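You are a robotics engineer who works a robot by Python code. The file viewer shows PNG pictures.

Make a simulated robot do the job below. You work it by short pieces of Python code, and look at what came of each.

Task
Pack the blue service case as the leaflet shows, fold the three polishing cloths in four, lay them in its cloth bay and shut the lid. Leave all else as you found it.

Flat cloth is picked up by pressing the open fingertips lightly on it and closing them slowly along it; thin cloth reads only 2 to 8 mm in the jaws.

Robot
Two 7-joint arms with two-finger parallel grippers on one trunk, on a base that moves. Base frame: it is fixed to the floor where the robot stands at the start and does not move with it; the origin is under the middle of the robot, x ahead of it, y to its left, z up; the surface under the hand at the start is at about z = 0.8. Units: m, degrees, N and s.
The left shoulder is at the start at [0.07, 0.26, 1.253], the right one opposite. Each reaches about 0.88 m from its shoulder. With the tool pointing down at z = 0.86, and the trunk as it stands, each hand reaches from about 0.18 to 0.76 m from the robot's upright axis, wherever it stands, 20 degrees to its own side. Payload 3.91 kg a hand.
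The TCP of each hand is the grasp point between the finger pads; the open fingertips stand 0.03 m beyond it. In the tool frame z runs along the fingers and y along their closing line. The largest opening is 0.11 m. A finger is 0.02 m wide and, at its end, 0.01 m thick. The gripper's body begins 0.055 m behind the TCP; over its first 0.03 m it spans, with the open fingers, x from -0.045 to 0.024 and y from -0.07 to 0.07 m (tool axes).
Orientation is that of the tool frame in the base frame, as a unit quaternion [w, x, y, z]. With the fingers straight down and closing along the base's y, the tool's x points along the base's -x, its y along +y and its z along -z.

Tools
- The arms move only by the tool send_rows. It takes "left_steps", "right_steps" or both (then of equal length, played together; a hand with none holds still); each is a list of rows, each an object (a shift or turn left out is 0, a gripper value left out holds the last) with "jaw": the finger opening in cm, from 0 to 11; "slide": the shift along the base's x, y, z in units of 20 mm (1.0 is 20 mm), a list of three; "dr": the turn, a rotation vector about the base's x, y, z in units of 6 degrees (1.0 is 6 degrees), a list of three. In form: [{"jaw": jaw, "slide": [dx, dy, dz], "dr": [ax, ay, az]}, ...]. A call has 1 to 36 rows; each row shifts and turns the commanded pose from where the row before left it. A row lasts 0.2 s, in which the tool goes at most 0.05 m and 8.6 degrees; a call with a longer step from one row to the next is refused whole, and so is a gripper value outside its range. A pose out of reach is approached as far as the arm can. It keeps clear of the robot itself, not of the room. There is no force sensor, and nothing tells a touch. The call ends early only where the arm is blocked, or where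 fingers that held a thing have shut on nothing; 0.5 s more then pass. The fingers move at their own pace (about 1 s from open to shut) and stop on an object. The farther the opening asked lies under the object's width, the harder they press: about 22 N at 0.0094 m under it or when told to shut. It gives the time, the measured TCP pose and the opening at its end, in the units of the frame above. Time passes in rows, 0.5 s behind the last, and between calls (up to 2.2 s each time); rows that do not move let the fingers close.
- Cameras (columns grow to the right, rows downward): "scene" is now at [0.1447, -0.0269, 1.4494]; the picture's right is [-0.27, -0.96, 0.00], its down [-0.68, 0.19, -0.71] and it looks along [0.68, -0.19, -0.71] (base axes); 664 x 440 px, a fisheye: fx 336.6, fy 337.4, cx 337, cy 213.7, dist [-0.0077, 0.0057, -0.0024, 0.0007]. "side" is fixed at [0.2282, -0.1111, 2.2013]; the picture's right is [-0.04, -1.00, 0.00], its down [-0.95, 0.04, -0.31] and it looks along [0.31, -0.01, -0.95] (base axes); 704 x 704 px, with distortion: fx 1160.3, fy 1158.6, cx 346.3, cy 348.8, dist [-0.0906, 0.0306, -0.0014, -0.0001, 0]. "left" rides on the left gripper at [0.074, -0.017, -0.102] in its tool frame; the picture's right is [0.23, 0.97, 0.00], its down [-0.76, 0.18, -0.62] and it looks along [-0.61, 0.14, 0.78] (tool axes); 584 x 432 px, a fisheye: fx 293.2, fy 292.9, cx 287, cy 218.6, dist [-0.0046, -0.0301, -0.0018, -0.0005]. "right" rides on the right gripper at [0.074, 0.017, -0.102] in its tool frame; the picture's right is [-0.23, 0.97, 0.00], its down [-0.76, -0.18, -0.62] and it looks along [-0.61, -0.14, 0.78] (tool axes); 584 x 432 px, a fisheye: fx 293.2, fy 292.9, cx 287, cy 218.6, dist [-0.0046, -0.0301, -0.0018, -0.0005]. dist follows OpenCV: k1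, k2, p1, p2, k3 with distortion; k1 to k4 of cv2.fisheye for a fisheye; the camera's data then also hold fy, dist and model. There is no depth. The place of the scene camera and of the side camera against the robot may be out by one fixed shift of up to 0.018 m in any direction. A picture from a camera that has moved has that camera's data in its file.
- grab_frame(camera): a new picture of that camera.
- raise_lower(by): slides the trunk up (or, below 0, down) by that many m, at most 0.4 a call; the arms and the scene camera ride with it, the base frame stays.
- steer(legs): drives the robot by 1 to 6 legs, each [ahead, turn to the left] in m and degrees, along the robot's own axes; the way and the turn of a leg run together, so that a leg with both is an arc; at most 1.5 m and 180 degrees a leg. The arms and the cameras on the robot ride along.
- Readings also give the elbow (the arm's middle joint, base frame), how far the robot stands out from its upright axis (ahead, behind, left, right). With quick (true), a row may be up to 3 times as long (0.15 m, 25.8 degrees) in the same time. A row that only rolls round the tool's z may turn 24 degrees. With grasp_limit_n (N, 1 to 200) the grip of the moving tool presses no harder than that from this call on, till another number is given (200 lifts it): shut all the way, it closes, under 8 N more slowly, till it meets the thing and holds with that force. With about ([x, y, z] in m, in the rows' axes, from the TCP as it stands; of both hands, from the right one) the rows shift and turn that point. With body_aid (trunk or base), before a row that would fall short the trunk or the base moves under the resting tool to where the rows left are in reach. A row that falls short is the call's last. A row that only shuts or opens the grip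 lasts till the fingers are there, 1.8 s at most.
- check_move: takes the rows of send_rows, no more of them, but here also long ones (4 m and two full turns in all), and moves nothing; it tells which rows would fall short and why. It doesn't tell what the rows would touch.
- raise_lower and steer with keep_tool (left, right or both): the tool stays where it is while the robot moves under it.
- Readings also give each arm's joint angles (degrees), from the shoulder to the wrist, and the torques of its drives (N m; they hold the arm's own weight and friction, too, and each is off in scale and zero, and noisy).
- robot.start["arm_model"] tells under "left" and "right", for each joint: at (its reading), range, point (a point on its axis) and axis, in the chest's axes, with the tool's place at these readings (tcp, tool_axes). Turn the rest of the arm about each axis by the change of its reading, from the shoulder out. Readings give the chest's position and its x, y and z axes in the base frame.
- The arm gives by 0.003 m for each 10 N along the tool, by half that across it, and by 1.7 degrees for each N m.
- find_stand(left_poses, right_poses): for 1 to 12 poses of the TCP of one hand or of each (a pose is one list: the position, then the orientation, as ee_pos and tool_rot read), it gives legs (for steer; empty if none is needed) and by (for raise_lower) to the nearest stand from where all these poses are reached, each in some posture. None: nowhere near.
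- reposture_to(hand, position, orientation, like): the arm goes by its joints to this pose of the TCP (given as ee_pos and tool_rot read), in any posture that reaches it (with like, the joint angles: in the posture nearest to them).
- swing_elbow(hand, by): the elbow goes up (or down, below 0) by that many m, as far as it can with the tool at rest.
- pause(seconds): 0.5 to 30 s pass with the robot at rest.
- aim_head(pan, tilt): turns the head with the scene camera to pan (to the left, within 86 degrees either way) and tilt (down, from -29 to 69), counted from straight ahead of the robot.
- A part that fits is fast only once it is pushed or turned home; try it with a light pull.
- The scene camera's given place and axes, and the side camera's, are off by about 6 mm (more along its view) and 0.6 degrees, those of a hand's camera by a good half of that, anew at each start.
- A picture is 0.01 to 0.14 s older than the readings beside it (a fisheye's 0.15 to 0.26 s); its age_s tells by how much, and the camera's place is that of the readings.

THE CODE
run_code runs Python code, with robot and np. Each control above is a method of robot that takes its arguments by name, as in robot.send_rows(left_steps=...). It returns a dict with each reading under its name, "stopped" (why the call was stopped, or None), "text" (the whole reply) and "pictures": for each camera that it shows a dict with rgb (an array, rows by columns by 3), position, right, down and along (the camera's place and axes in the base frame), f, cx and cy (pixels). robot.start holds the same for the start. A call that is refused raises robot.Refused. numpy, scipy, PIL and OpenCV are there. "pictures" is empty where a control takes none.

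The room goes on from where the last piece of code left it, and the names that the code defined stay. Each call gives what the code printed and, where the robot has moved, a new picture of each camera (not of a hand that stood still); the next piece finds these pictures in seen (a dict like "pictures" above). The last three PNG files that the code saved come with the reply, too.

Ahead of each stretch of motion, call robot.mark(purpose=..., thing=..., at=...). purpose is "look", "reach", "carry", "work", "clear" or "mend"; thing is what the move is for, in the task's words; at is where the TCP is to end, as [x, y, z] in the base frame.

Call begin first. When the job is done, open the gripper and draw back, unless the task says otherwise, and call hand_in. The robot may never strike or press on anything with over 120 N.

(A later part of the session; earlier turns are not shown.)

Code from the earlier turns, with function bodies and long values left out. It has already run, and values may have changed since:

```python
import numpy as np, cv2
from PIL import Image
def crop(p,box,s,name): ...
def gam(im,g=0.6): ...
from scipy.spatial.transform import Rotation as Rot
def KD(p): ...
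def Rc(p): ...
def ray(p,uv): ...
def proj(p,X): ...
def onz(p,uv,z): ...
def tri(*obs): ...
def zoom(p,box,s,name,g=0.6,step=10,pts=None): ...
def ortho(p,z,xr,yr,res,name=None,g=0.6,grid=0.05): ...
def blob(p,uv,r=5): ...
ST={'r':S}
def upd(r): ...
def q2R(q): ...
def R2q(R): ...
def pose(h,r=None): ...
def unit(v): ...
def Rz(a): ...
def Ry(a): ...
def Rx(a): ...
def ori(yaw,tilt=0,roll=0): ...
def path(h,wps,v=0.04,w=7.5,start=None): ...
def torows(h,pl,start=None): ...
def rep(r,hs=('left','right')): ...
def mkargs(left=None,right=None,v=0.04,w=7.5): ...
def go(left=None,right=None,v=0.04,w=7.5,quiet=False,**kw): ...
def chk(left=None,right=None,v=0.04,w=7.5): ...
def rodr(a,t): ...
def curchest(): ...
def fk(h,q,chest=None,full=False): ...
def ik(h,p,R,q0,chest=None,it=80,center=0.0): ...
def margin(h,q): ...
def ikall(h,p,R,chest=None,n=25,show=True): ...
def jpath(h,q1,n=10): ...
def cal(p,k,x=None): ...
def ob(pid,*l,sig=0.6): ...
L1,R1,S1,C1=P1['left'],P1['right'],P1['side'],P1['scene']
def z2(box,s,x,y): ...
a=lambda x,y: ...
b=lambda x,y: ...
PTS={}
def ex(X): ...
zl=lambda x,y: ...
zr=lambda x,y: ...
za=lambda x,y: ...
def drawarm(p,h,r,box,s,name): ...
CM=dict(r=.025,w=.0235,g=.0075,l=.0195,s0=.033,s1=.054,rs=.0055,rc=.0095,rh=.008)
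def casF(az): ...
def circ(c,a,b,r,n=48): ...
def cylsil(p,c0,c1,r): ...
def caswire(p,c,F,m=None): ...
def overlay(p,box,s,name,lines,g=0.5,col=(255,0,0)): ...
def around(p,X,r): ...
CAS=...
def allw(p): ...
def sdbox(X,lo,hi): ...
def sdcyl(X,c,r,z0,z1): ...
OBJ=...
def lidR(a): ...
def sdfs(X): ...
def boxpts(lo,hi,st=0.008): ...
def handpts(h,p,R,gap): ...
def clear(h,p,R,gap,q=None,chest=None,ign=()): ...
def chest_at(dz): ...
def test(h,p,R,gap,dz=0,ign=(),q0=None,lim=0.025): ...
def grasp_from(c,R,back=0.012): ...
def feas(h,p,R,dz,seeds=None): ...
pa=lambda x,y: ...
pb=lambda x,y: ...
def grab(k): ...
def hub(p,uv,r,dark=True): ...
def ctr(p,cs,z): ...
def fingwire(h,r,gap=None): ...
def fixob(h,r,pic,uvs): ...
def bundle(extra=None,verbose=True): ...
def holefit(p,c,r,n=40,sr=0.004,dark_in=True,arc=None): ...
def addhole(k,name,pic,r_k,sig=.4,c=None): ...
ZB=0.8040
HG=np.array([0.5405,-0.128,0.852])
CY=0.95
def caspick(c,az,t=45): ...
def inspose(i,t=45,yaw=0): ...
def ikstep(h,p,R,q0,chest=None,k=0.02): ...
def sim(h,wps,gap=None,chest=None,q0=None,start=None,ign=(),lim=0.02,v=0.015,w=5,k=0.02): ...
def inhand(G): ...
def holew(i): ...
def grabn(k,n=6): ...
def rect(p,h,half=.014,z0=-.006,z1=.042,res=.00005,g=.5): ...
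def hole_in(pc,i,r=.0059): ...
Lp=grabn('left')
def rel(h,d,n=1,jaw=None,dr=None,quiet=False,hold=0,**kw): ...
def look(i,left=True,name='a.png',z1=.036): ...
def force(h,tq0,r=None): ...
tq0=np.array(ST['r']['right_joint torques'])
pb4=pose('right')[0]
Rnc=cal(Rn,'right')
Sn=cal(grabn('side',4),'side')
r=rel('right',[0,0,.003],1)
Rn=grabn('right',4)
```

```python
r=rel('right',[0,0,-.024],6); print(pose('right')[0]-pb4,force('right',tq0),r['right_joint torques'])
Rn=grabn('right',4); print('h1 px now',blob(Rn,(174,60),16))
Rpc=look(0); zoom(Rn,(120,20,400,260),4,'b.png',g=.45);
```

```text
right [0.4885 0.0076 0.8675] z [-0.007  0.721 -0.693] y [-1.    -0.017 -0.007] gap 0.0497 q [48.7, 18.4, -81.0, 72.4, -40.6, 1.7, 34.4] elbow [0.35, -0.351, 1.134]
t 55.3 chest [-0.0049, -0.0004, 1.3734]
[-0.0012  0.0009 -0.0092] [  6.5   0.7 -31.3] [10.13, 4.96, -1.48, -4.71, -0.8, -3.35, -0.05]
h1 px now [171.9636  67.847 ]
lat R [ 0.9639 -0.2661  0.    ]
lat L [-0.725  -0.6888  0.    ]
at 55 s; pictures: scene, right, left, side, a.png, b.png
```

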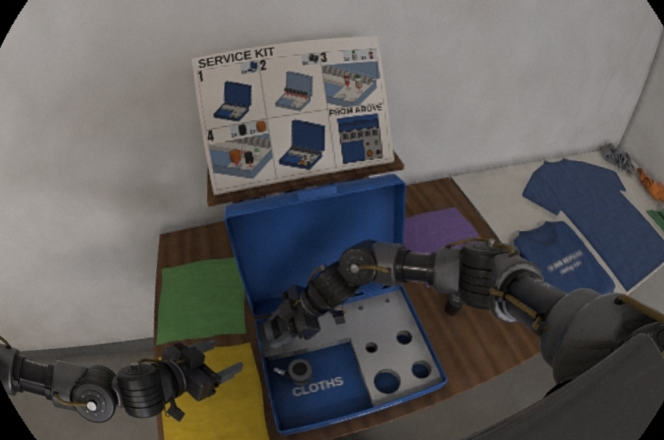

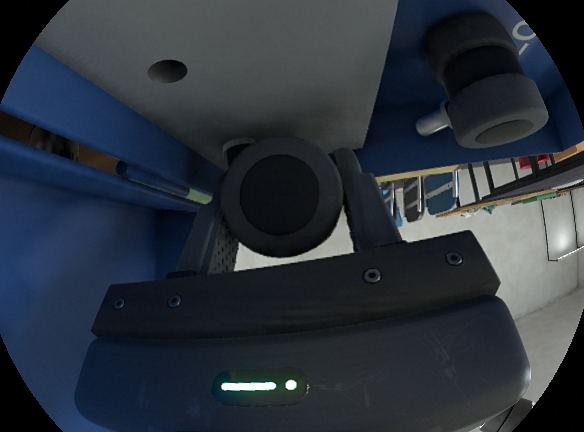

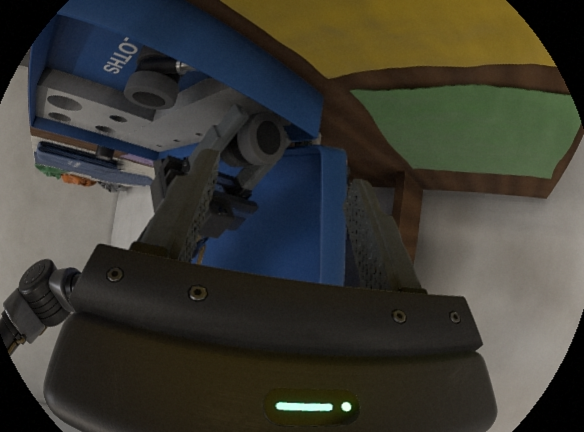

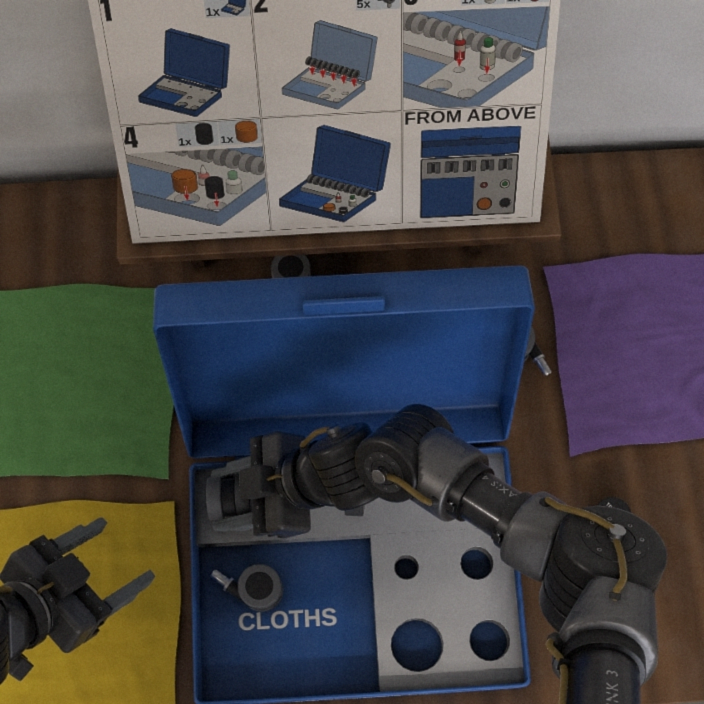

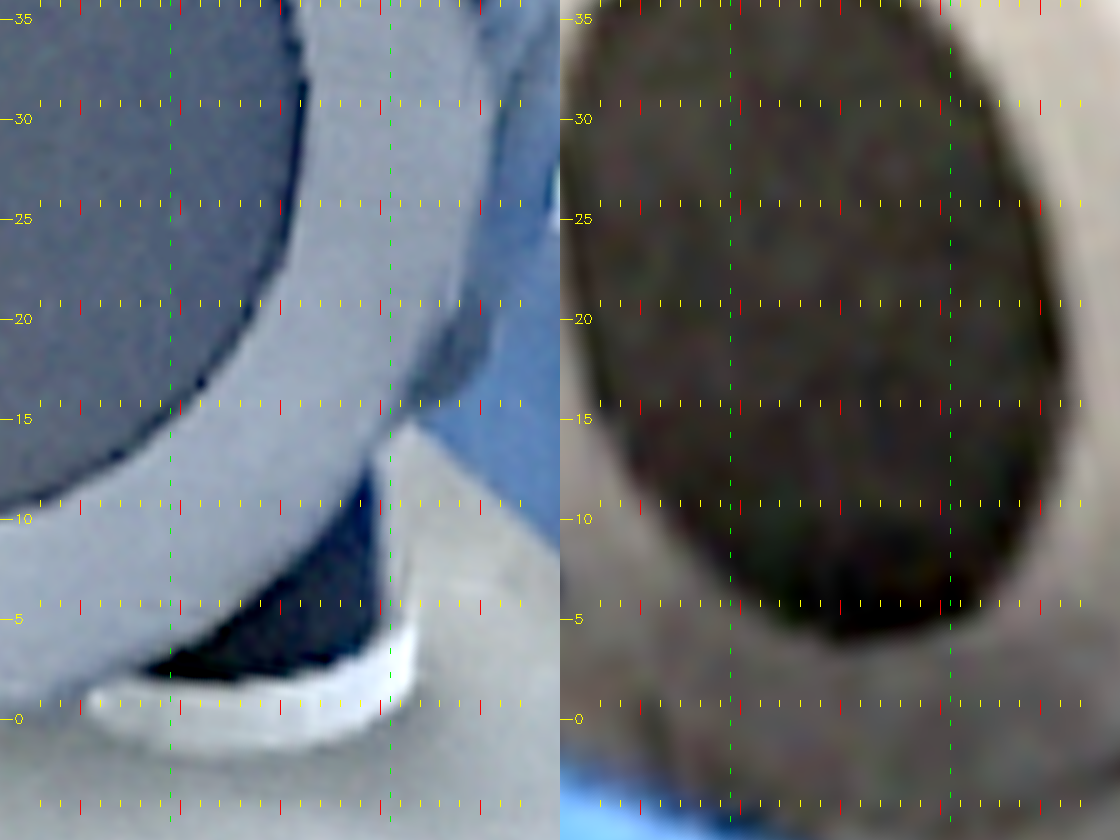

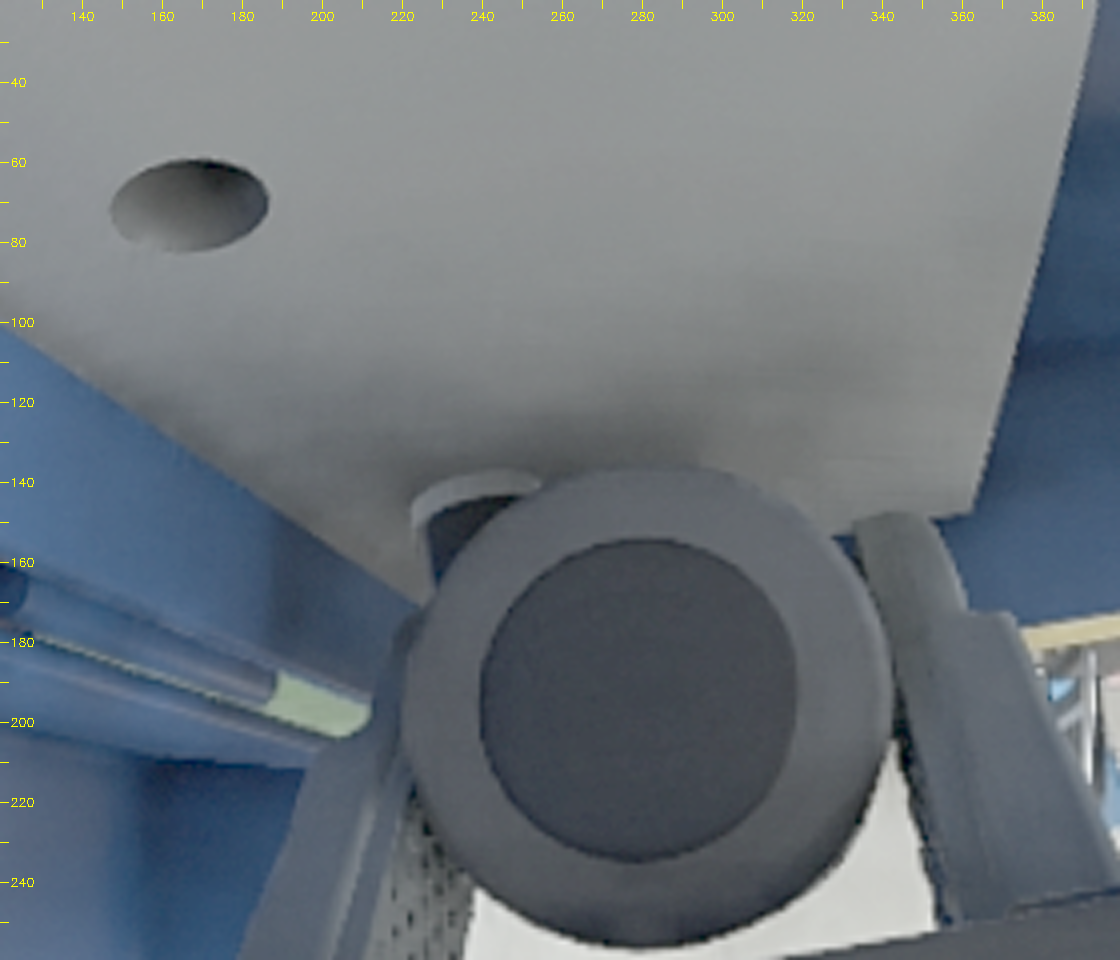

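```python
r=rel('right',[0,0,.021],4); print(pose('right')[0]-pb4,force('right',tq0),r['right_joint torques'])
Rn=grabn('right',4); print('h1 px now',blob(Rn,(172,64),16))
Rpc=look(0); zoom(Rn,(120,20,400,260),4,'b.png',g=.45);
```

```text
right [0.4891 0.0074 0.8736] z [-0.013  0.71  -0.704] y [-1.    -0.016  0.002] gap 0.0493 q [49.2, 19.0, -80.5, 74.7, -42.1, 0.0, 36.2] elbow [0.352, -0.354, 1.137]
t 56.5 chest [0.0001, 0.0005, 1.3729]
[-0.0006  0.0007 -0.0031] [ 0.  -4.9  3.3] [21.43, 1.34, 7.03, 3.95, 1.44, 0.41, -0.18]
h1 px now [172.3777  60.8322]
lat R [ 0.9647 -0.2633  0.    ]
lat L [-0.7318 -0.6816  0.    ]
at 57 s; pictures: scene, right, left, side, a.png, b.png
```

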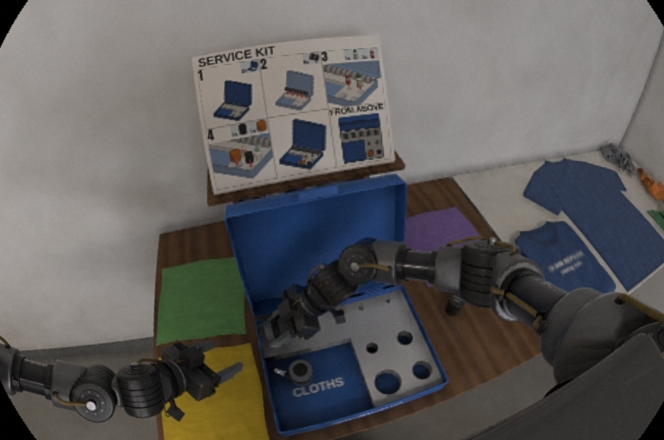

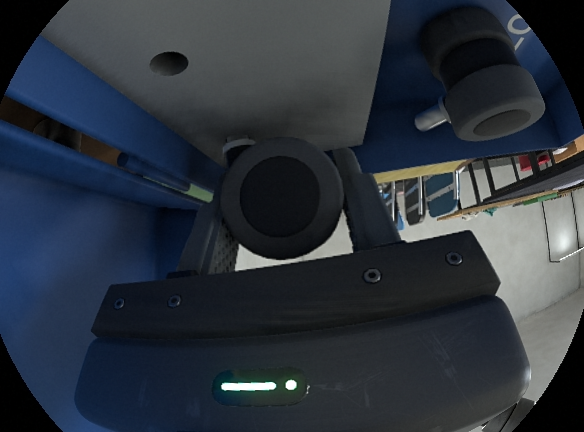

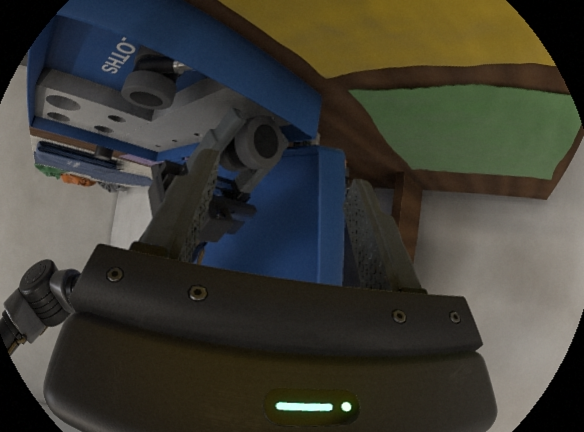

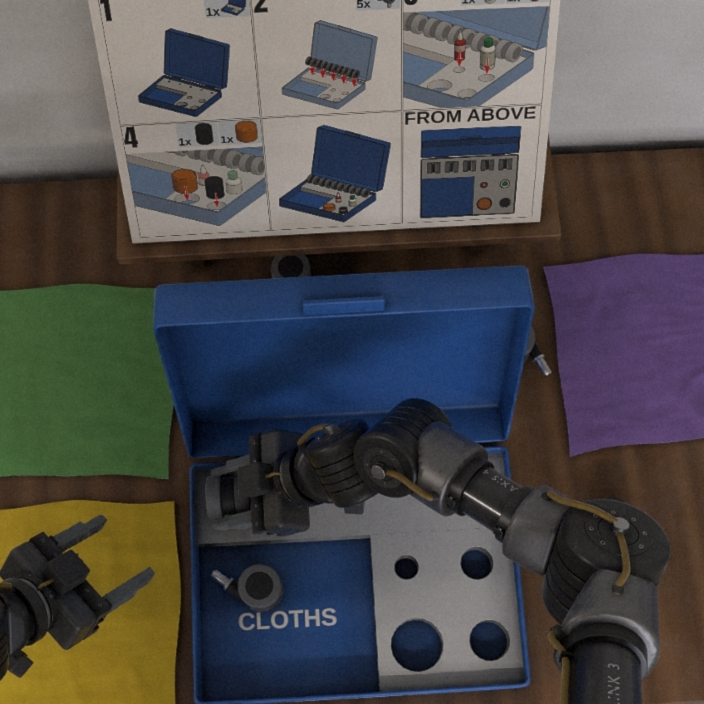

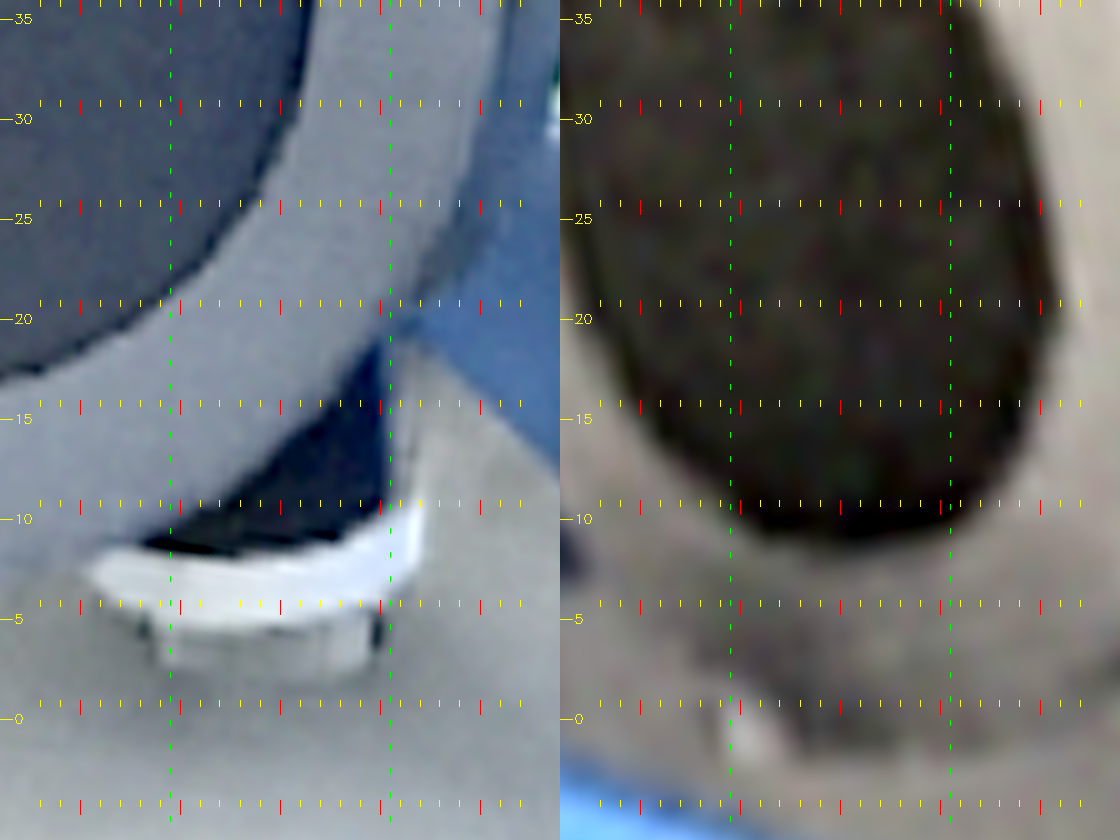

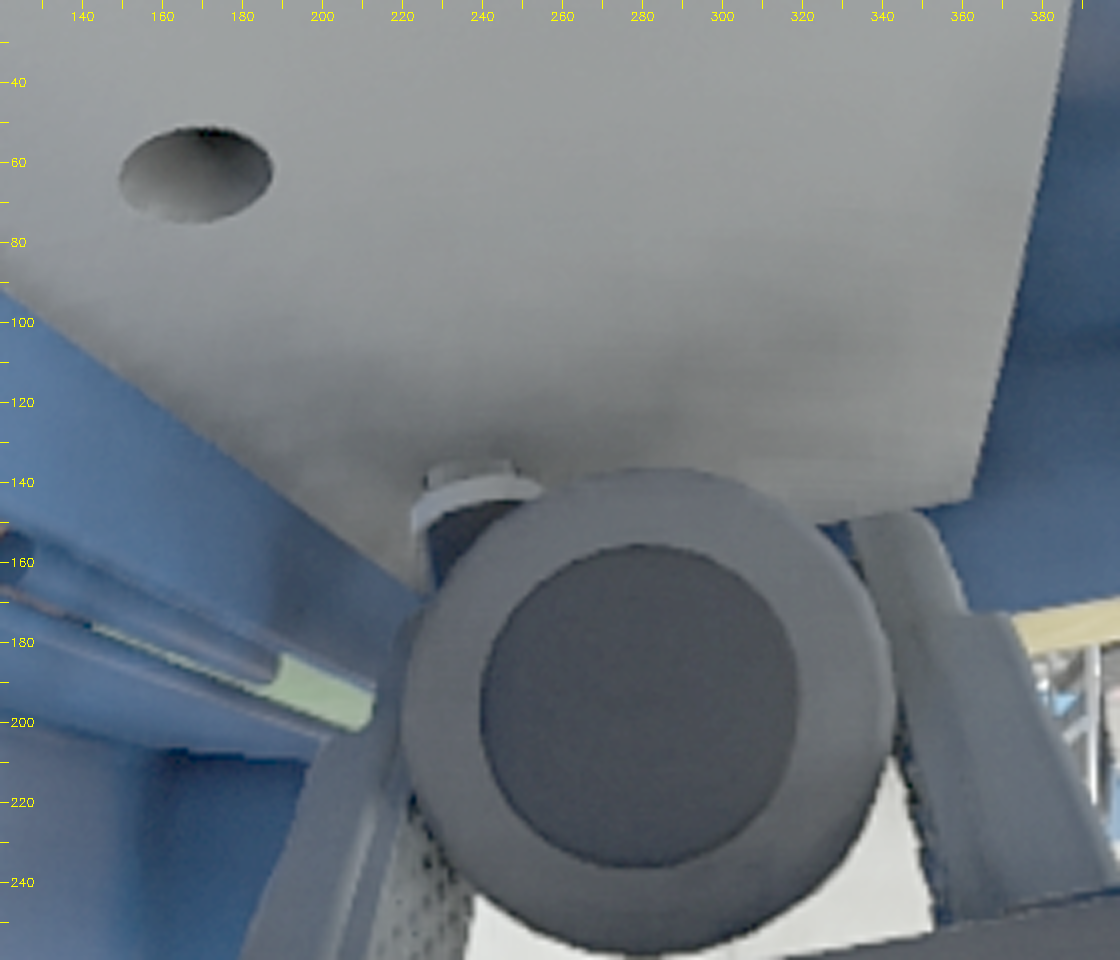

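```python
r=rel('right',[0.0005,-.0005,-.008],2,quiet=True); r=rel('right',[0,0,0],1,jaw=5.7)
def seated(i): return PTS['h%d'%i]+Rz(CY)@[-CM['l'],0,0]
OBJ['c0']=(tuple(seated(0)[:2]),.03,.887)
p,R=pose('right')
g,Rg_=caspick(*CAS['A'])
w1=[(p-R[:,2]*.03+[-.002,0,.018],R,None,.018),([.43,-.06,.935],ori(160,10)@np.eye(3),7.2),(g-Rg_[:,2]*.04+[0,0,.02],Rg_,7.2)]
mid=Rot.from_rotvec(Rot.from_matrix(Rg_@R.T).as_rotvec()*.5).as_matrix()@R; print(np.degrees(np.linalg.norm(Rot.from_matrix(Rg_@R.T).as_rotvec())),mid[:,2],mid[:,0])
w1=[w1[0],([.41,-.05,.93],mid,7.2),w1[2]]
sim('right',w1+[(g,Rg_)],ign=('A',)); c=chk(right=w1+[(g,Rg_)],w=8.3)
```

```text
right [0.4906 0.0058 0.8651] z [-0.012  0.703 -0.711] y [-1.    -0.018 -0.001] gap 0.0572 q [48.9, 18.4, -80.9, 73.0, -41.6, 0.4, 34.9] elbow [0.351, -0.351, 1.135]
t 58.6 chest [-0.0001, 0.0002, 1.3731]
152.5620639158567 [ 0.1733  0.5093 -0.8429] [ 0.948  -0.3183  0.0026]
right n 39 ikerr 0.0000 margin 28 qend [  39.   28. -105.  103.   10.  -40. -127.] | fing-c0 -3mm@2, fing-rim 1mm@0, fing-insert 2mm@38, fing-table 6mm@38, fing-lid 11mm@0, body-rim 18mm@38
25 every row is in reach
at 59 s; pictures: scene, right, side
```

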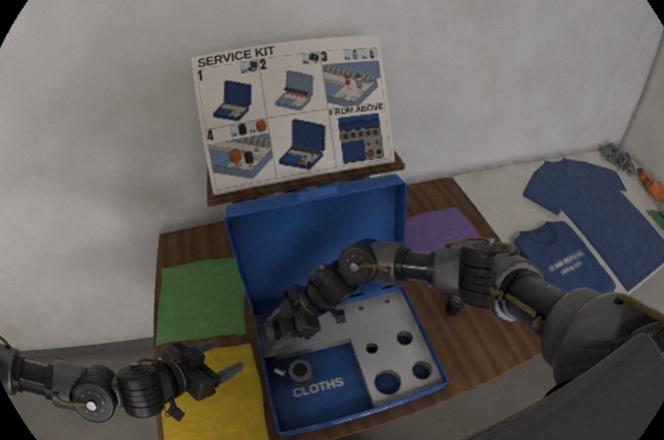

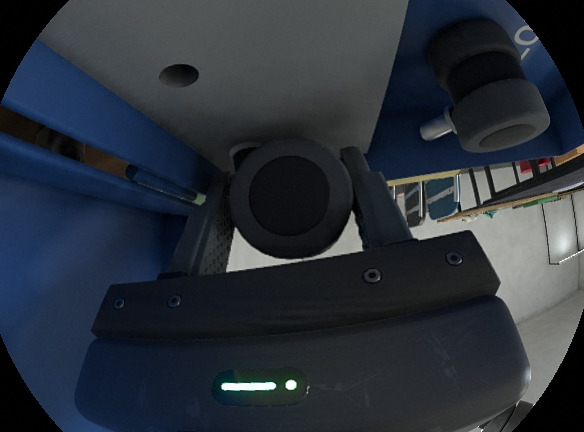

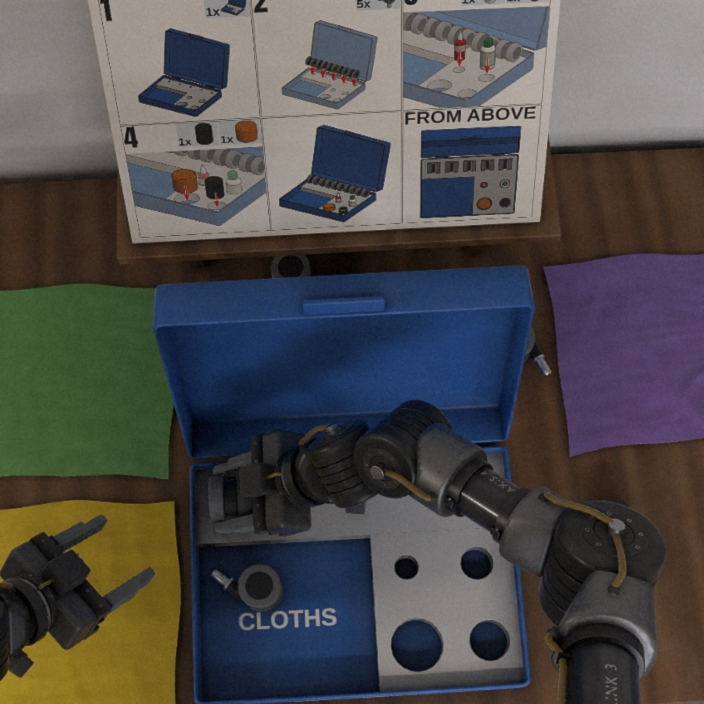

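```python
w1=[(p-R[:,2]*.035+[0,0,.02],R,None,.018),([.415,-.055,.93],mid,6.6),(g-Rg_[:,2]*.04+[0,0,.02],Rg_,6.6)]
robot.mark(purpose='reach',thing='caster 2 of 5',at=g.tolist())
r=go(right=w1,w=8.3)
def locate(c,az,zs):
    pic=cal(grabn('right',3),'right'); ct=np.array([c[0],c[1],zs+.0478])
    hb=holefit(pic,ct,.016,sr=.006); cc=hb[0]-[0,0,.0238]; print('hub',hb,'shift',(cc-c)[:2])
    im=ortho(pic,cc[2],(cc[0]-.065,cc[0]+.065),(cc[1]-.065,cc[1]+.065),.00015,None,g=.45,grid=0)
    F=casF(az)
    def px(X): return (int(round((cc[1]+.065-X[1])/.00015)),int(round((cc[0]+.065-X[0])/.00015)))
    for o in (-.0055,.0055):
        for s_ in np.arange(.03,.058,.003): cv2.circle(im,px(cc+F@[s_,CM['l']+o,0]),1,(255,0,0),-1)
    for da in range(-6,7,2): cv2.circle(im,px(cc+casF(az+da)@[.06,CM['l'],0]),2,(255,255,0) if da else (0,255,0),-1)
    Image.fromarray(im).save('a.png'); return cc,pic
cA,pic=locate(*CAS['A'],ZB)
```

```text
right [ 0.3638 -0.0468  0.885 ] z [ 0.432  0.553 -0.712] y [ 0.79  -0.614  0.002] gap 0.0662 q [47.6, 32.1, -114.6, 115.1, 13.5, -47.1, -123.7] elbow [0.3089, -0.438, 1.137]
t 63.6 chest [0.0002, 0.0002, 1.3728]
hub (array([ 0.3864, -0.0168,  0.8518]), np.float64(0.016164624754392527), np.float64(7.265842716793966e-05)) shift [-0.0001  0.0015]
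at 64 s; pictures: scene, right, side, a.png
```

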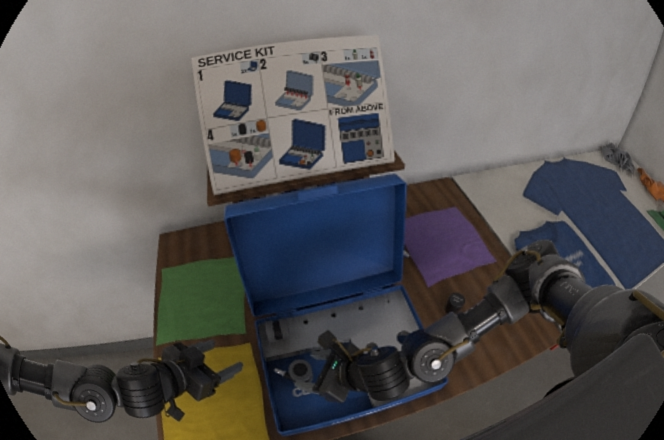

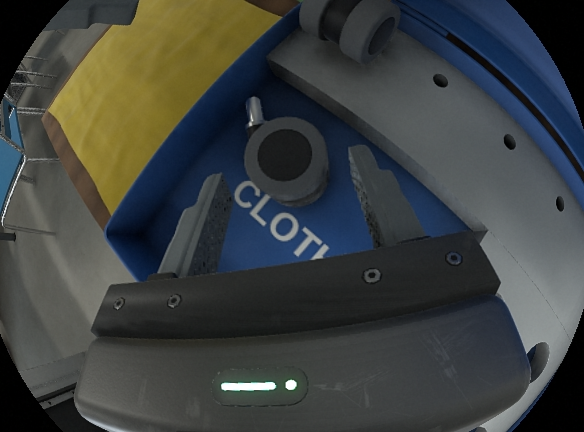

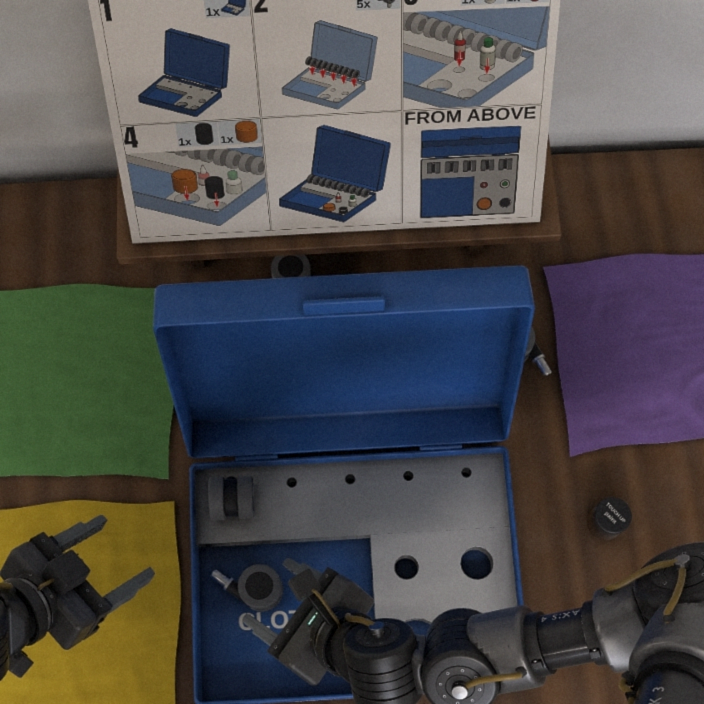

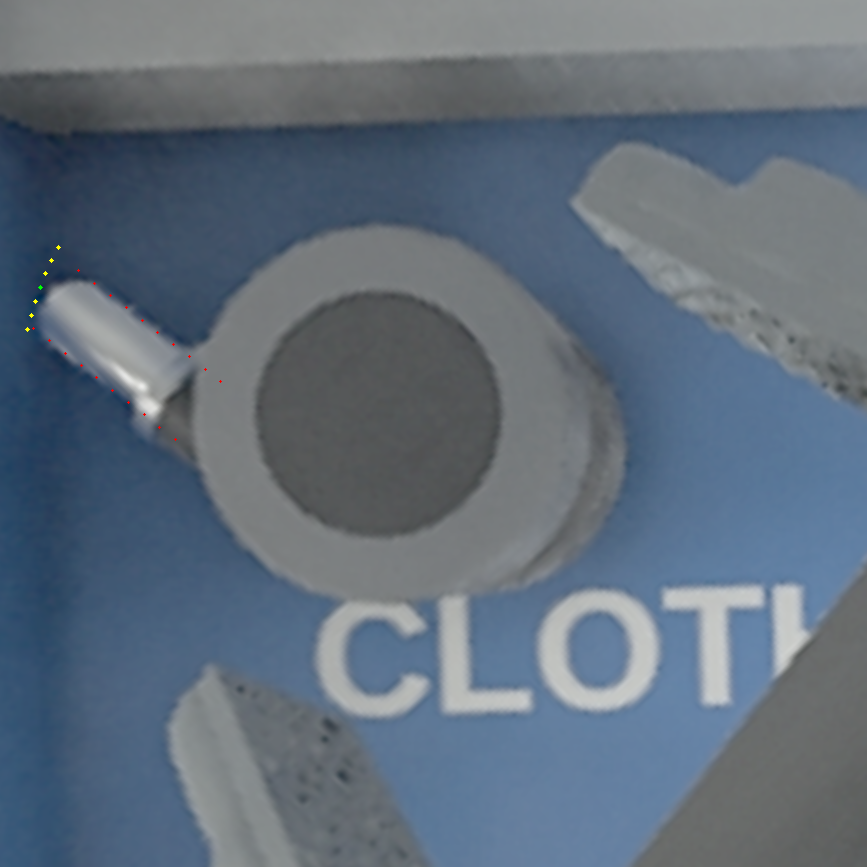

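```python
def gripcas(cc,az,op=6.6):
    g,Rg_=caspick(cc,az)
    r=go(right=[(g-Rg_[:,2]*.012,Rg_,op,.025),(g,Rg_,op,.012),(None,None,3.5)])
    return (pose('right'),cc.copy(),az),g,Rg_
def hover(i,G,off=(-.0005,.002),h=.005,yaw=0):
    ch_,Fh=inhand(G); Ft=Rz(CY+yaw)@np.c_[[0,0,-1],[1,0,0],[0,-1,0]]; R=Ft@Fh.T
    tip=PTS['h%d'%i]+[off[0],off[1],h]; c=tip-Ft@[CM['s1'],CM['l'],0]
    return c-R@ch_,R
def band(G,show=None):
    ch_,Fh=inhand(G); p,R=pose('right'); c=p+R@ch_; F=R@Fh; Spc=cal(grabn('side',4),'side')
    im=Spc['rgb'].astype(np.float32).mean(2); ts=np.linspace(-.014,.014,141); prof=[]
    for a in np.radians(np.linspace(-35,10,12)):
        X=c+.025*(-F[:,0]*np.cos(a)+F[:,1]*np.sin(a))+np.outer(ts,F[:,2]); uv=proj(Spc,X).astype(np.float32)
        prof.append(cv2.remap(im,uv[None,:,0],uv[None,:,1],cv2.INTER_CUBIC)[0])
    v=np.mean(prof,0); gr=np.gradient(v)
    def pk(gg,m):
        gg=np.where(m,np.clip(gg,0,None),0); w=np.clip(gg-.5*gg.max(),0,None); return (w*ts).sum()/w.sum()
    e1,e2=pk(-gr,ts<0),pk(gr,ts>0); u=(e1+e2)/2
    tip=c+F@[CM['s1'],CM['l'],u]; print('band',round(e1*1e3,1),round(e2*1e3,1),'tip y by overhead',tip[1].round(4))
    if show: overlay(Spc,around(Spc,c,40),10,show,caswire(Spc,c+F[:,2]*u,F)[:4],g=.4)
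    return tip
def look(i,left=True,name='a.png',z1=.032):
    out=[]
    for k in (('right','left') if left else ('right',)):
        pc=cal(grabn(k,4),k); i1,lat=rect(pc,PTS['h%d'%i],z1=z1,z0=-.008); out.append(i1); print('lat',k,lat[:2])
    Image.fromarray(np.hstack(out)).save(name)
G1,g,Rg_=gripcas(cA,52); OBJ.pop('A')
ph,Rh=hover(1,G1); mid=Rot.from_rotvec(Rot.from_matrix(Rh@Rg_.T).as_rotvec()*.5).as_matrix()@Rg_
w3=[(g+[0,-.005,.05],Rg_,None,.025),([.41,-.06,.925],mid),(ph+[-.005,0,.022],Rh),(ph,Rh,None,.012)]
sim('right',w3); c=chk(right=w3,w=8.3)
if not any('short' in k for k in c) and .046<ST['r']['right_finger_gap']<.052:
    robot.mark(purpose='carry',thing='caster 2 of 5',at=(ph-[0,0,.027]).tolist())
    r=go(right=w3,w=8.3); print(ph); tip=band(G1,'b.png'); print(tip-PTS['h1']); look(1)
```

```text
right [ 0.3816 -0.0232  0.8366] z [ 0.435  0.561 -0.704] y [ 0.788 -0.616 -0.003] gap 0.0493 q [44.6, 26.6, -113.7, 102.6, 13.4, -40.4, -122.2] elbow [0.308, -0.404, 1.114]
t 65.2 chest [0.0002, 0.0001, 1.3727]
right n 37 ikerr 0.0000 margin 30 qend [ 47.  28. -72.  82. -50.   0.  34.] | fing-rim 17mm@36, fing-insert 18mm@0, fing-lid 18mm@36
25 every row is in reach
right [ 0.4902 -0.0653  0.897 ] z [-0.011  0.704 -0.71 ] y [-1.    -0.013  0.002] gap 0.0493 q [50.0, 29.0, -78.3, 82.8, -45.0, 2.2, 36.6] elbow [0.339, -0.417, 1.156]
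t 70.6 chest [0.0004, -0.0, 1.3735]
[ 0.491  -0.0649  0.8967]
band -6.6 9.8 tip y by overhead -0.058
[-0.0014  0.0001  0.0052]
lat right [ 0.9664 -0.2571]
lat left [-0.817  -0.5767]
at 71 s; pictures: scene, right, side, b.png, a.png
```

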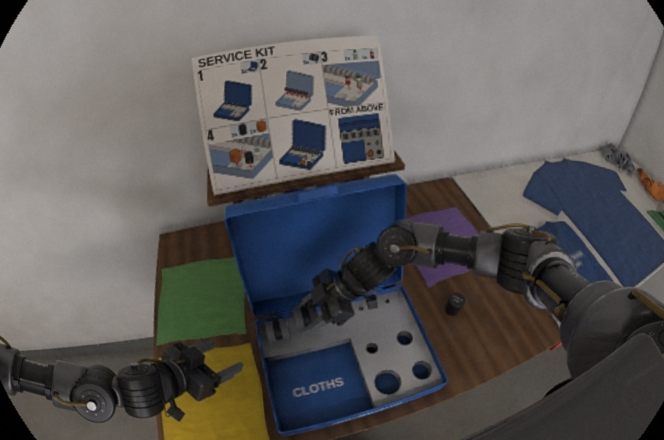

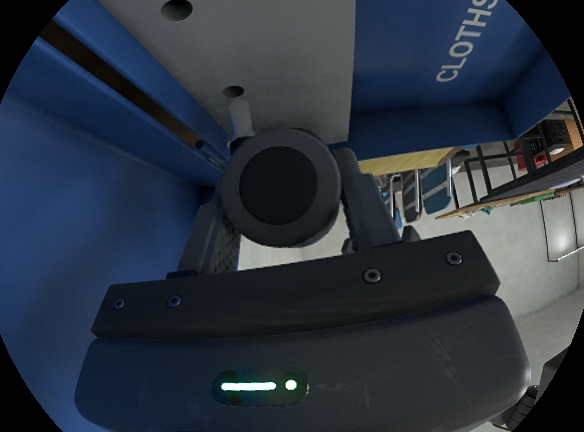

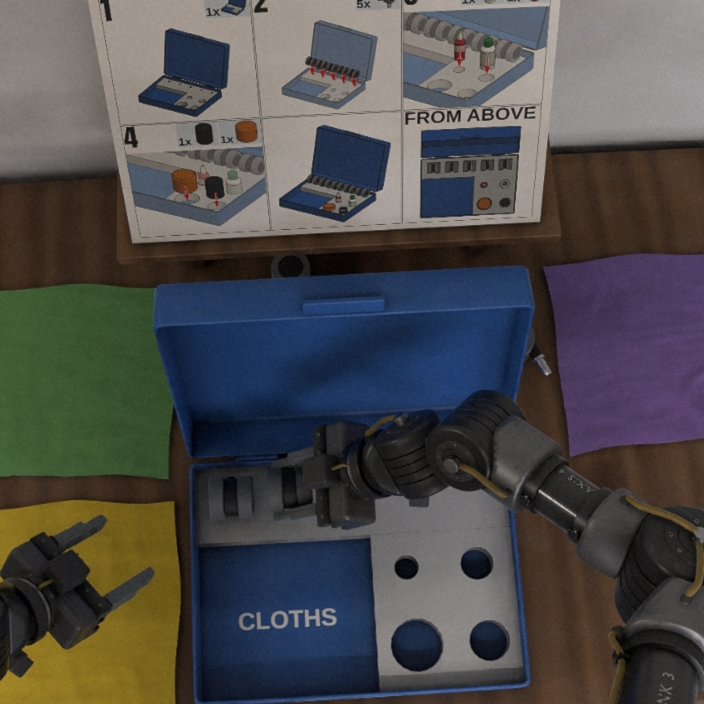

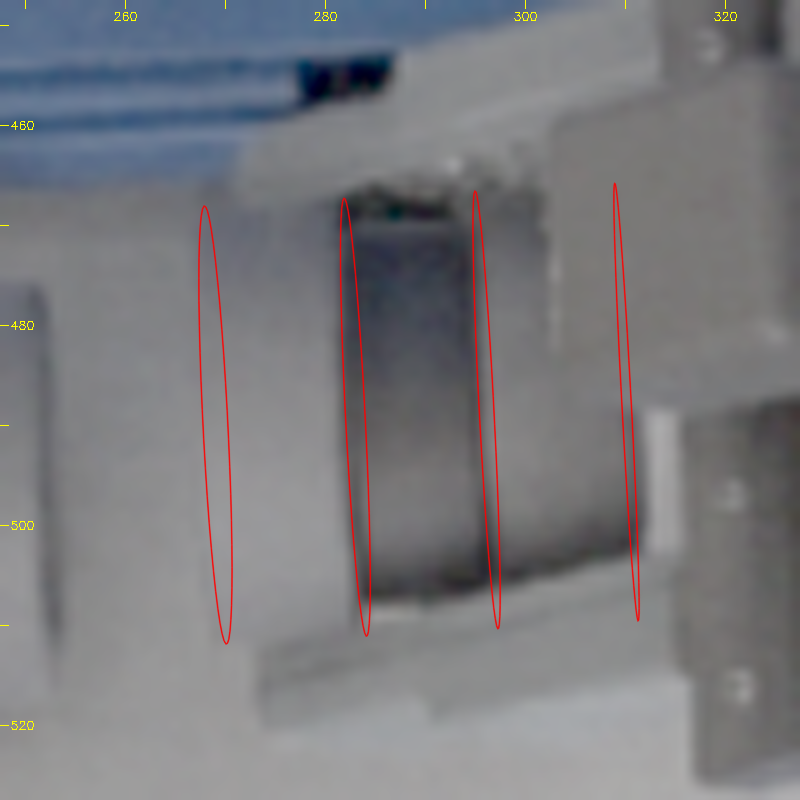

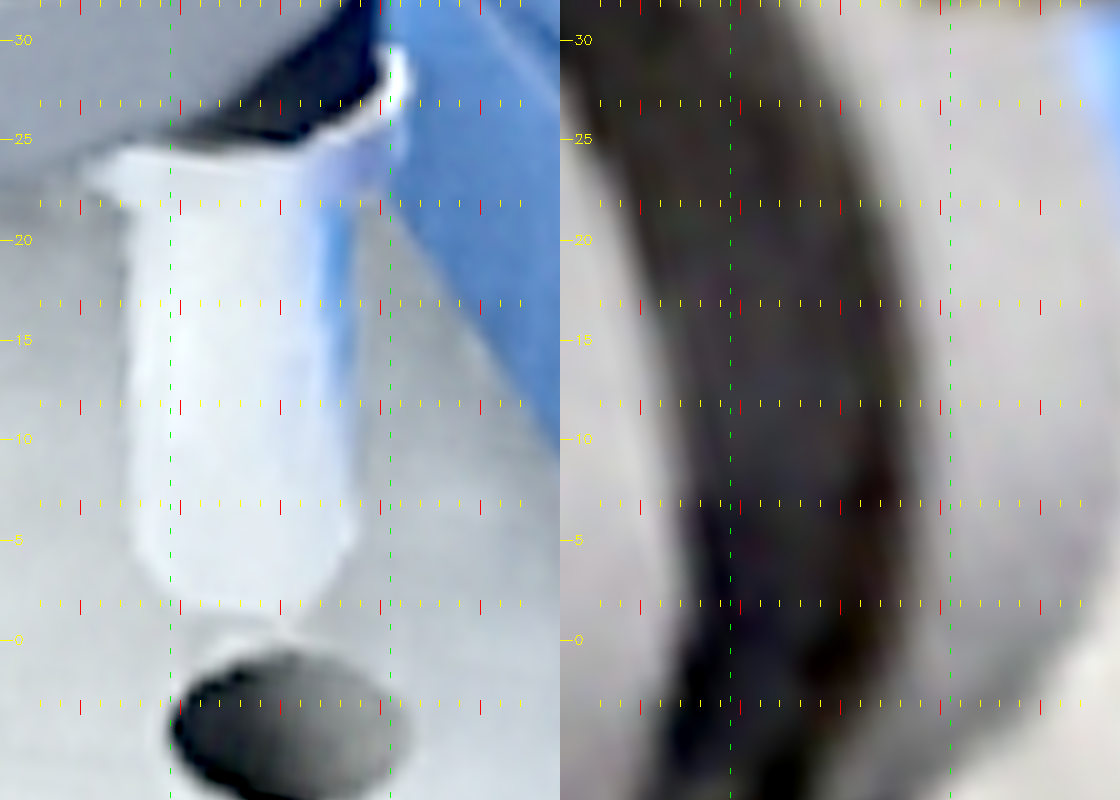

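```python
def feed(i,dx,dy,gap):
    robot.mark(purpose='work',thing='caster %d of 5 into its hole'%(i+1),at=(pose('right')[0]+[dx,dy,-gap-.022]).tolist())
    pb=pose('right')[0]; tq=np.array(ST['r']['right_joint torques']); d1=gap+.009
    rows=[{'slide':[dx/.02,dy/.02,-.002/.02]}]+[{'slide':[0,0,-(d1-.002)/4/.02]}]*4
    r=upd(robot.send_rows(right_steps=rows)); d=pose('right')[0]-pb; F=force('right',tq); print('in',d,F,r['stopped'])
    if d[2]<-d1+.002 and F[2]>-4.5:
        r=rel('right',[0,0,-.017],3,quiet=True); print('seat',pose('right')[0]-pb,force('right',tq),pose('right')[0])
    Rn=grabn('right',3); zoom(Rn,(120,20,400,260),4,'b.png',g=.45)
feed(1,.0024,0,.0075)
```

```text
in [ 0.0028  0.0004 -0.0157] [ 1.4  1.9 -2.5] None
seat [ 0.0025 -0.0003 -0.0249] [  4.7   4.  -21.2] [ 0.4927 -0.0656  0.8721]
at 73 s; pictures: scene, right, side, b.png
```

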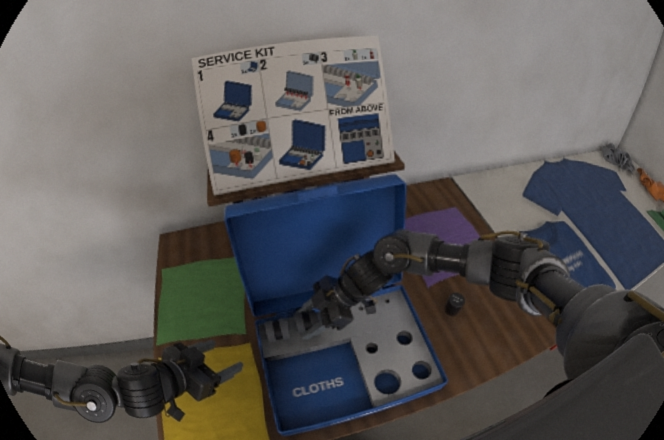

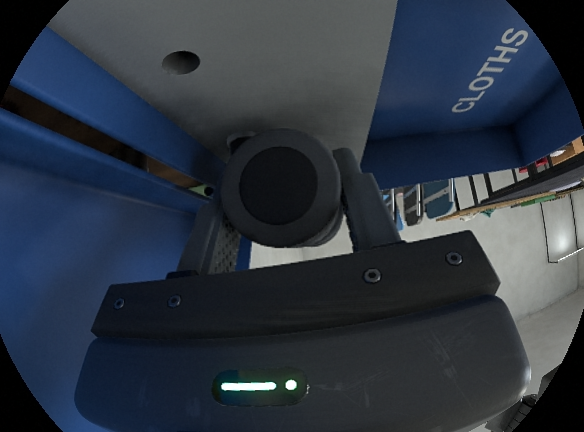

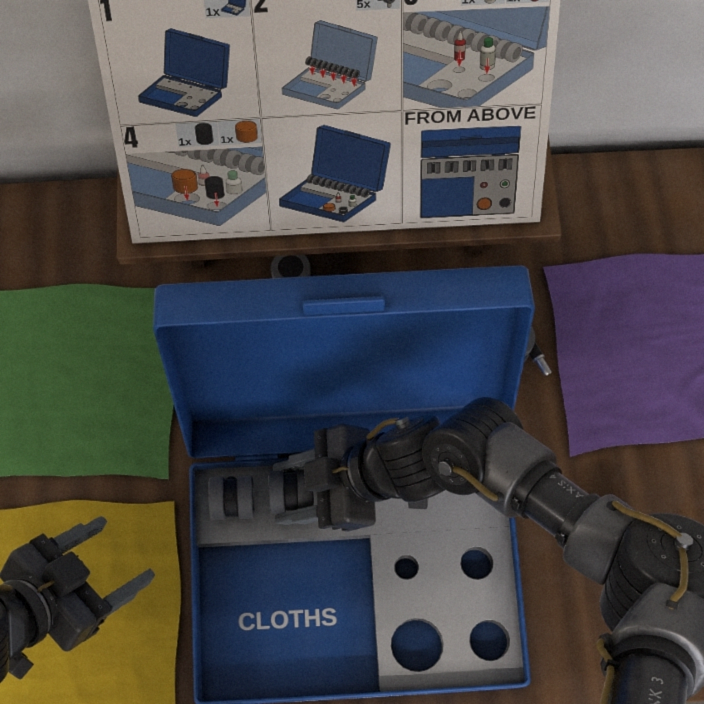

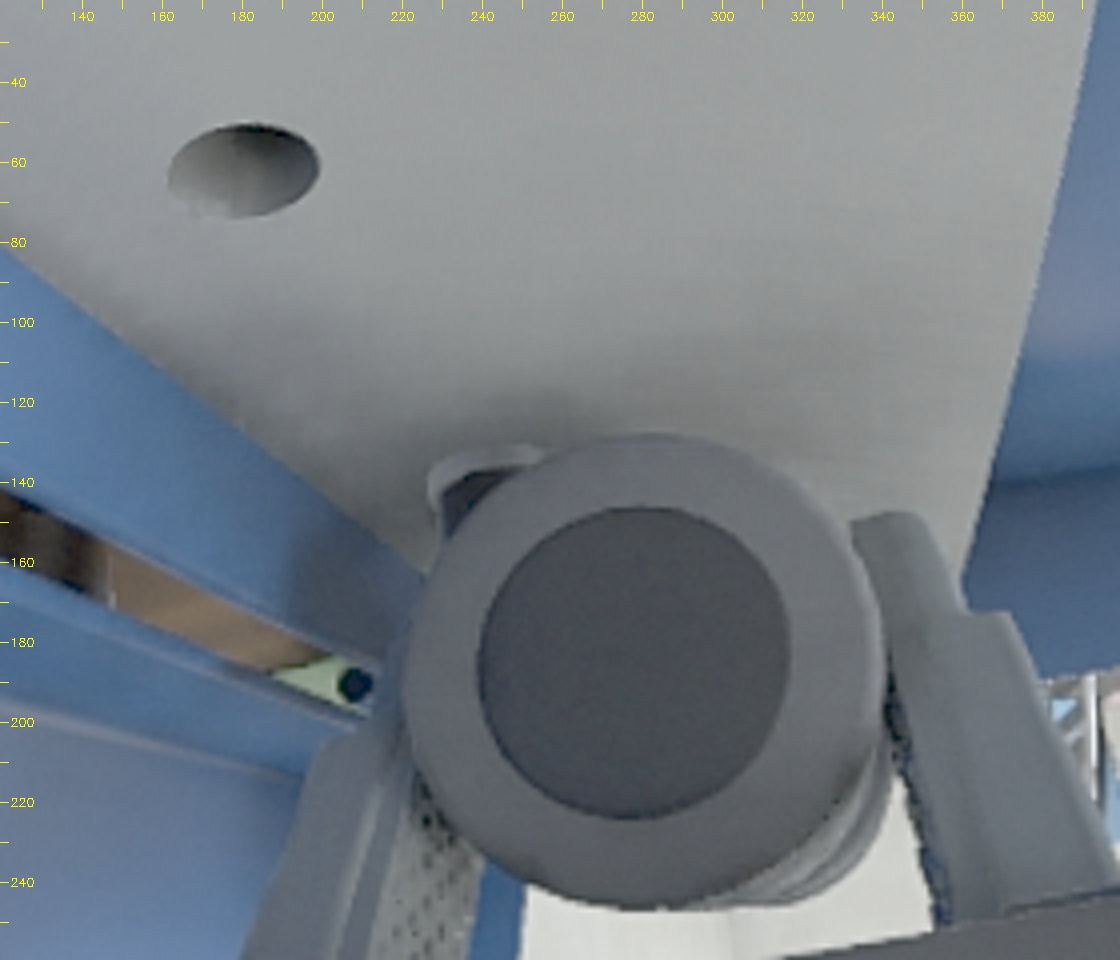

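```python
def release_cas(i,up=.007):
    r=rel('right',[-.0008,0,up],1,quiet=True); r=rel('right',[0,0,0],1,jaw=5.7,quiet=True)
    OBJ['c%d'%i]=(tuple(seated(i)[:2]),.03,.887)
    p,R=pose('right'); return (p-R[:,2]*.035+[0,0,.02],R,None,.018)
wb=release_cas(1)
robot.mark(purpose='clear',thing='caster 2 of 5',at=[.46,-.42,.98])
wr=[wb,([.45,-.24,.96],ori(130,22),7.5),([.47,-.43,.98],ori(200,-10),7.5)]
sim('right',wr); c=chk(right=wr,w=8.3)
if not any('short' in k for k in c): r=go(right=wr,w=8.3)
def lidgrasp(a,rad=.19,phi=30,flip=False,out=0):
    Rl=lidR(a); z=np.array([np.sin(np.radians(phi)),-np.cos(np.radians(phi)),0]); x=np.array([np.cos(np.radians(phi)),np.sin(np.radians(phi)),0])*(-1 if flip else 1)
    R=Rl@np.c_[x,np.cross(z,x),z]; p=HG+Rl@[-rad,.185,.026]-R[:,2]*out; return p,R
for dz in (0,-.08,-.15):
  for flip in (False,True):
    for phi in (0,30):
        print(dz,flip,phi,[int(feas('left',*lidgrasp(a,.19,phi,flip),dz)) for a in (107,80,50,30,12)])
```

```text
right n 30 ikerr 0.0000 margin 14 qend [  82.   63. -108.  105.  -57.  -13.  -72.] | fing-c1 -2mm@0, fing-rim 5mm@0, fing-lid 10mm@0
19 every row is in reach
right [ 0.4705 -0.4297  0.9803] z [ 0.162  0.057 -0.985] y [ 0.347 -0.938  0.002] gap 0.0752 q [79.9, 63.5, -104.0, 104.6, -59.1, -13.2, -72.6] elbow [0.261, -0.585, 1.331]
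t 78.5 chest [0.0005, 0.0002, 1.3729]
0 False 0 [41, 36, 48, 49, 55]
0 False 30 [25, 38, 27, 29, 40]
0 True 0 [45, 41, 13, 30, 38]
0 True 30 [43, 39, 1, 27, 40]
-0.08 False 0 [43, 38, 36, 34, 39]
-0.08 False 30 [30, 37, 17, 15, 24]
-0.08 True 0 [51, 43, 8, 23, 40]
-0.08 True 30 [46, 39, 10, 15, 24]
-0.15 False 0 [44, 38, 27, 24, 27]
-0.15 False 30 [30, 35, 10, 6, 12]
-0.15 True 0 [55, 43, 12, 9, 28]
-0.15 True 30 [43, 35, 10, 6, 12]
at 79 s; pictures: scene, right, side
```

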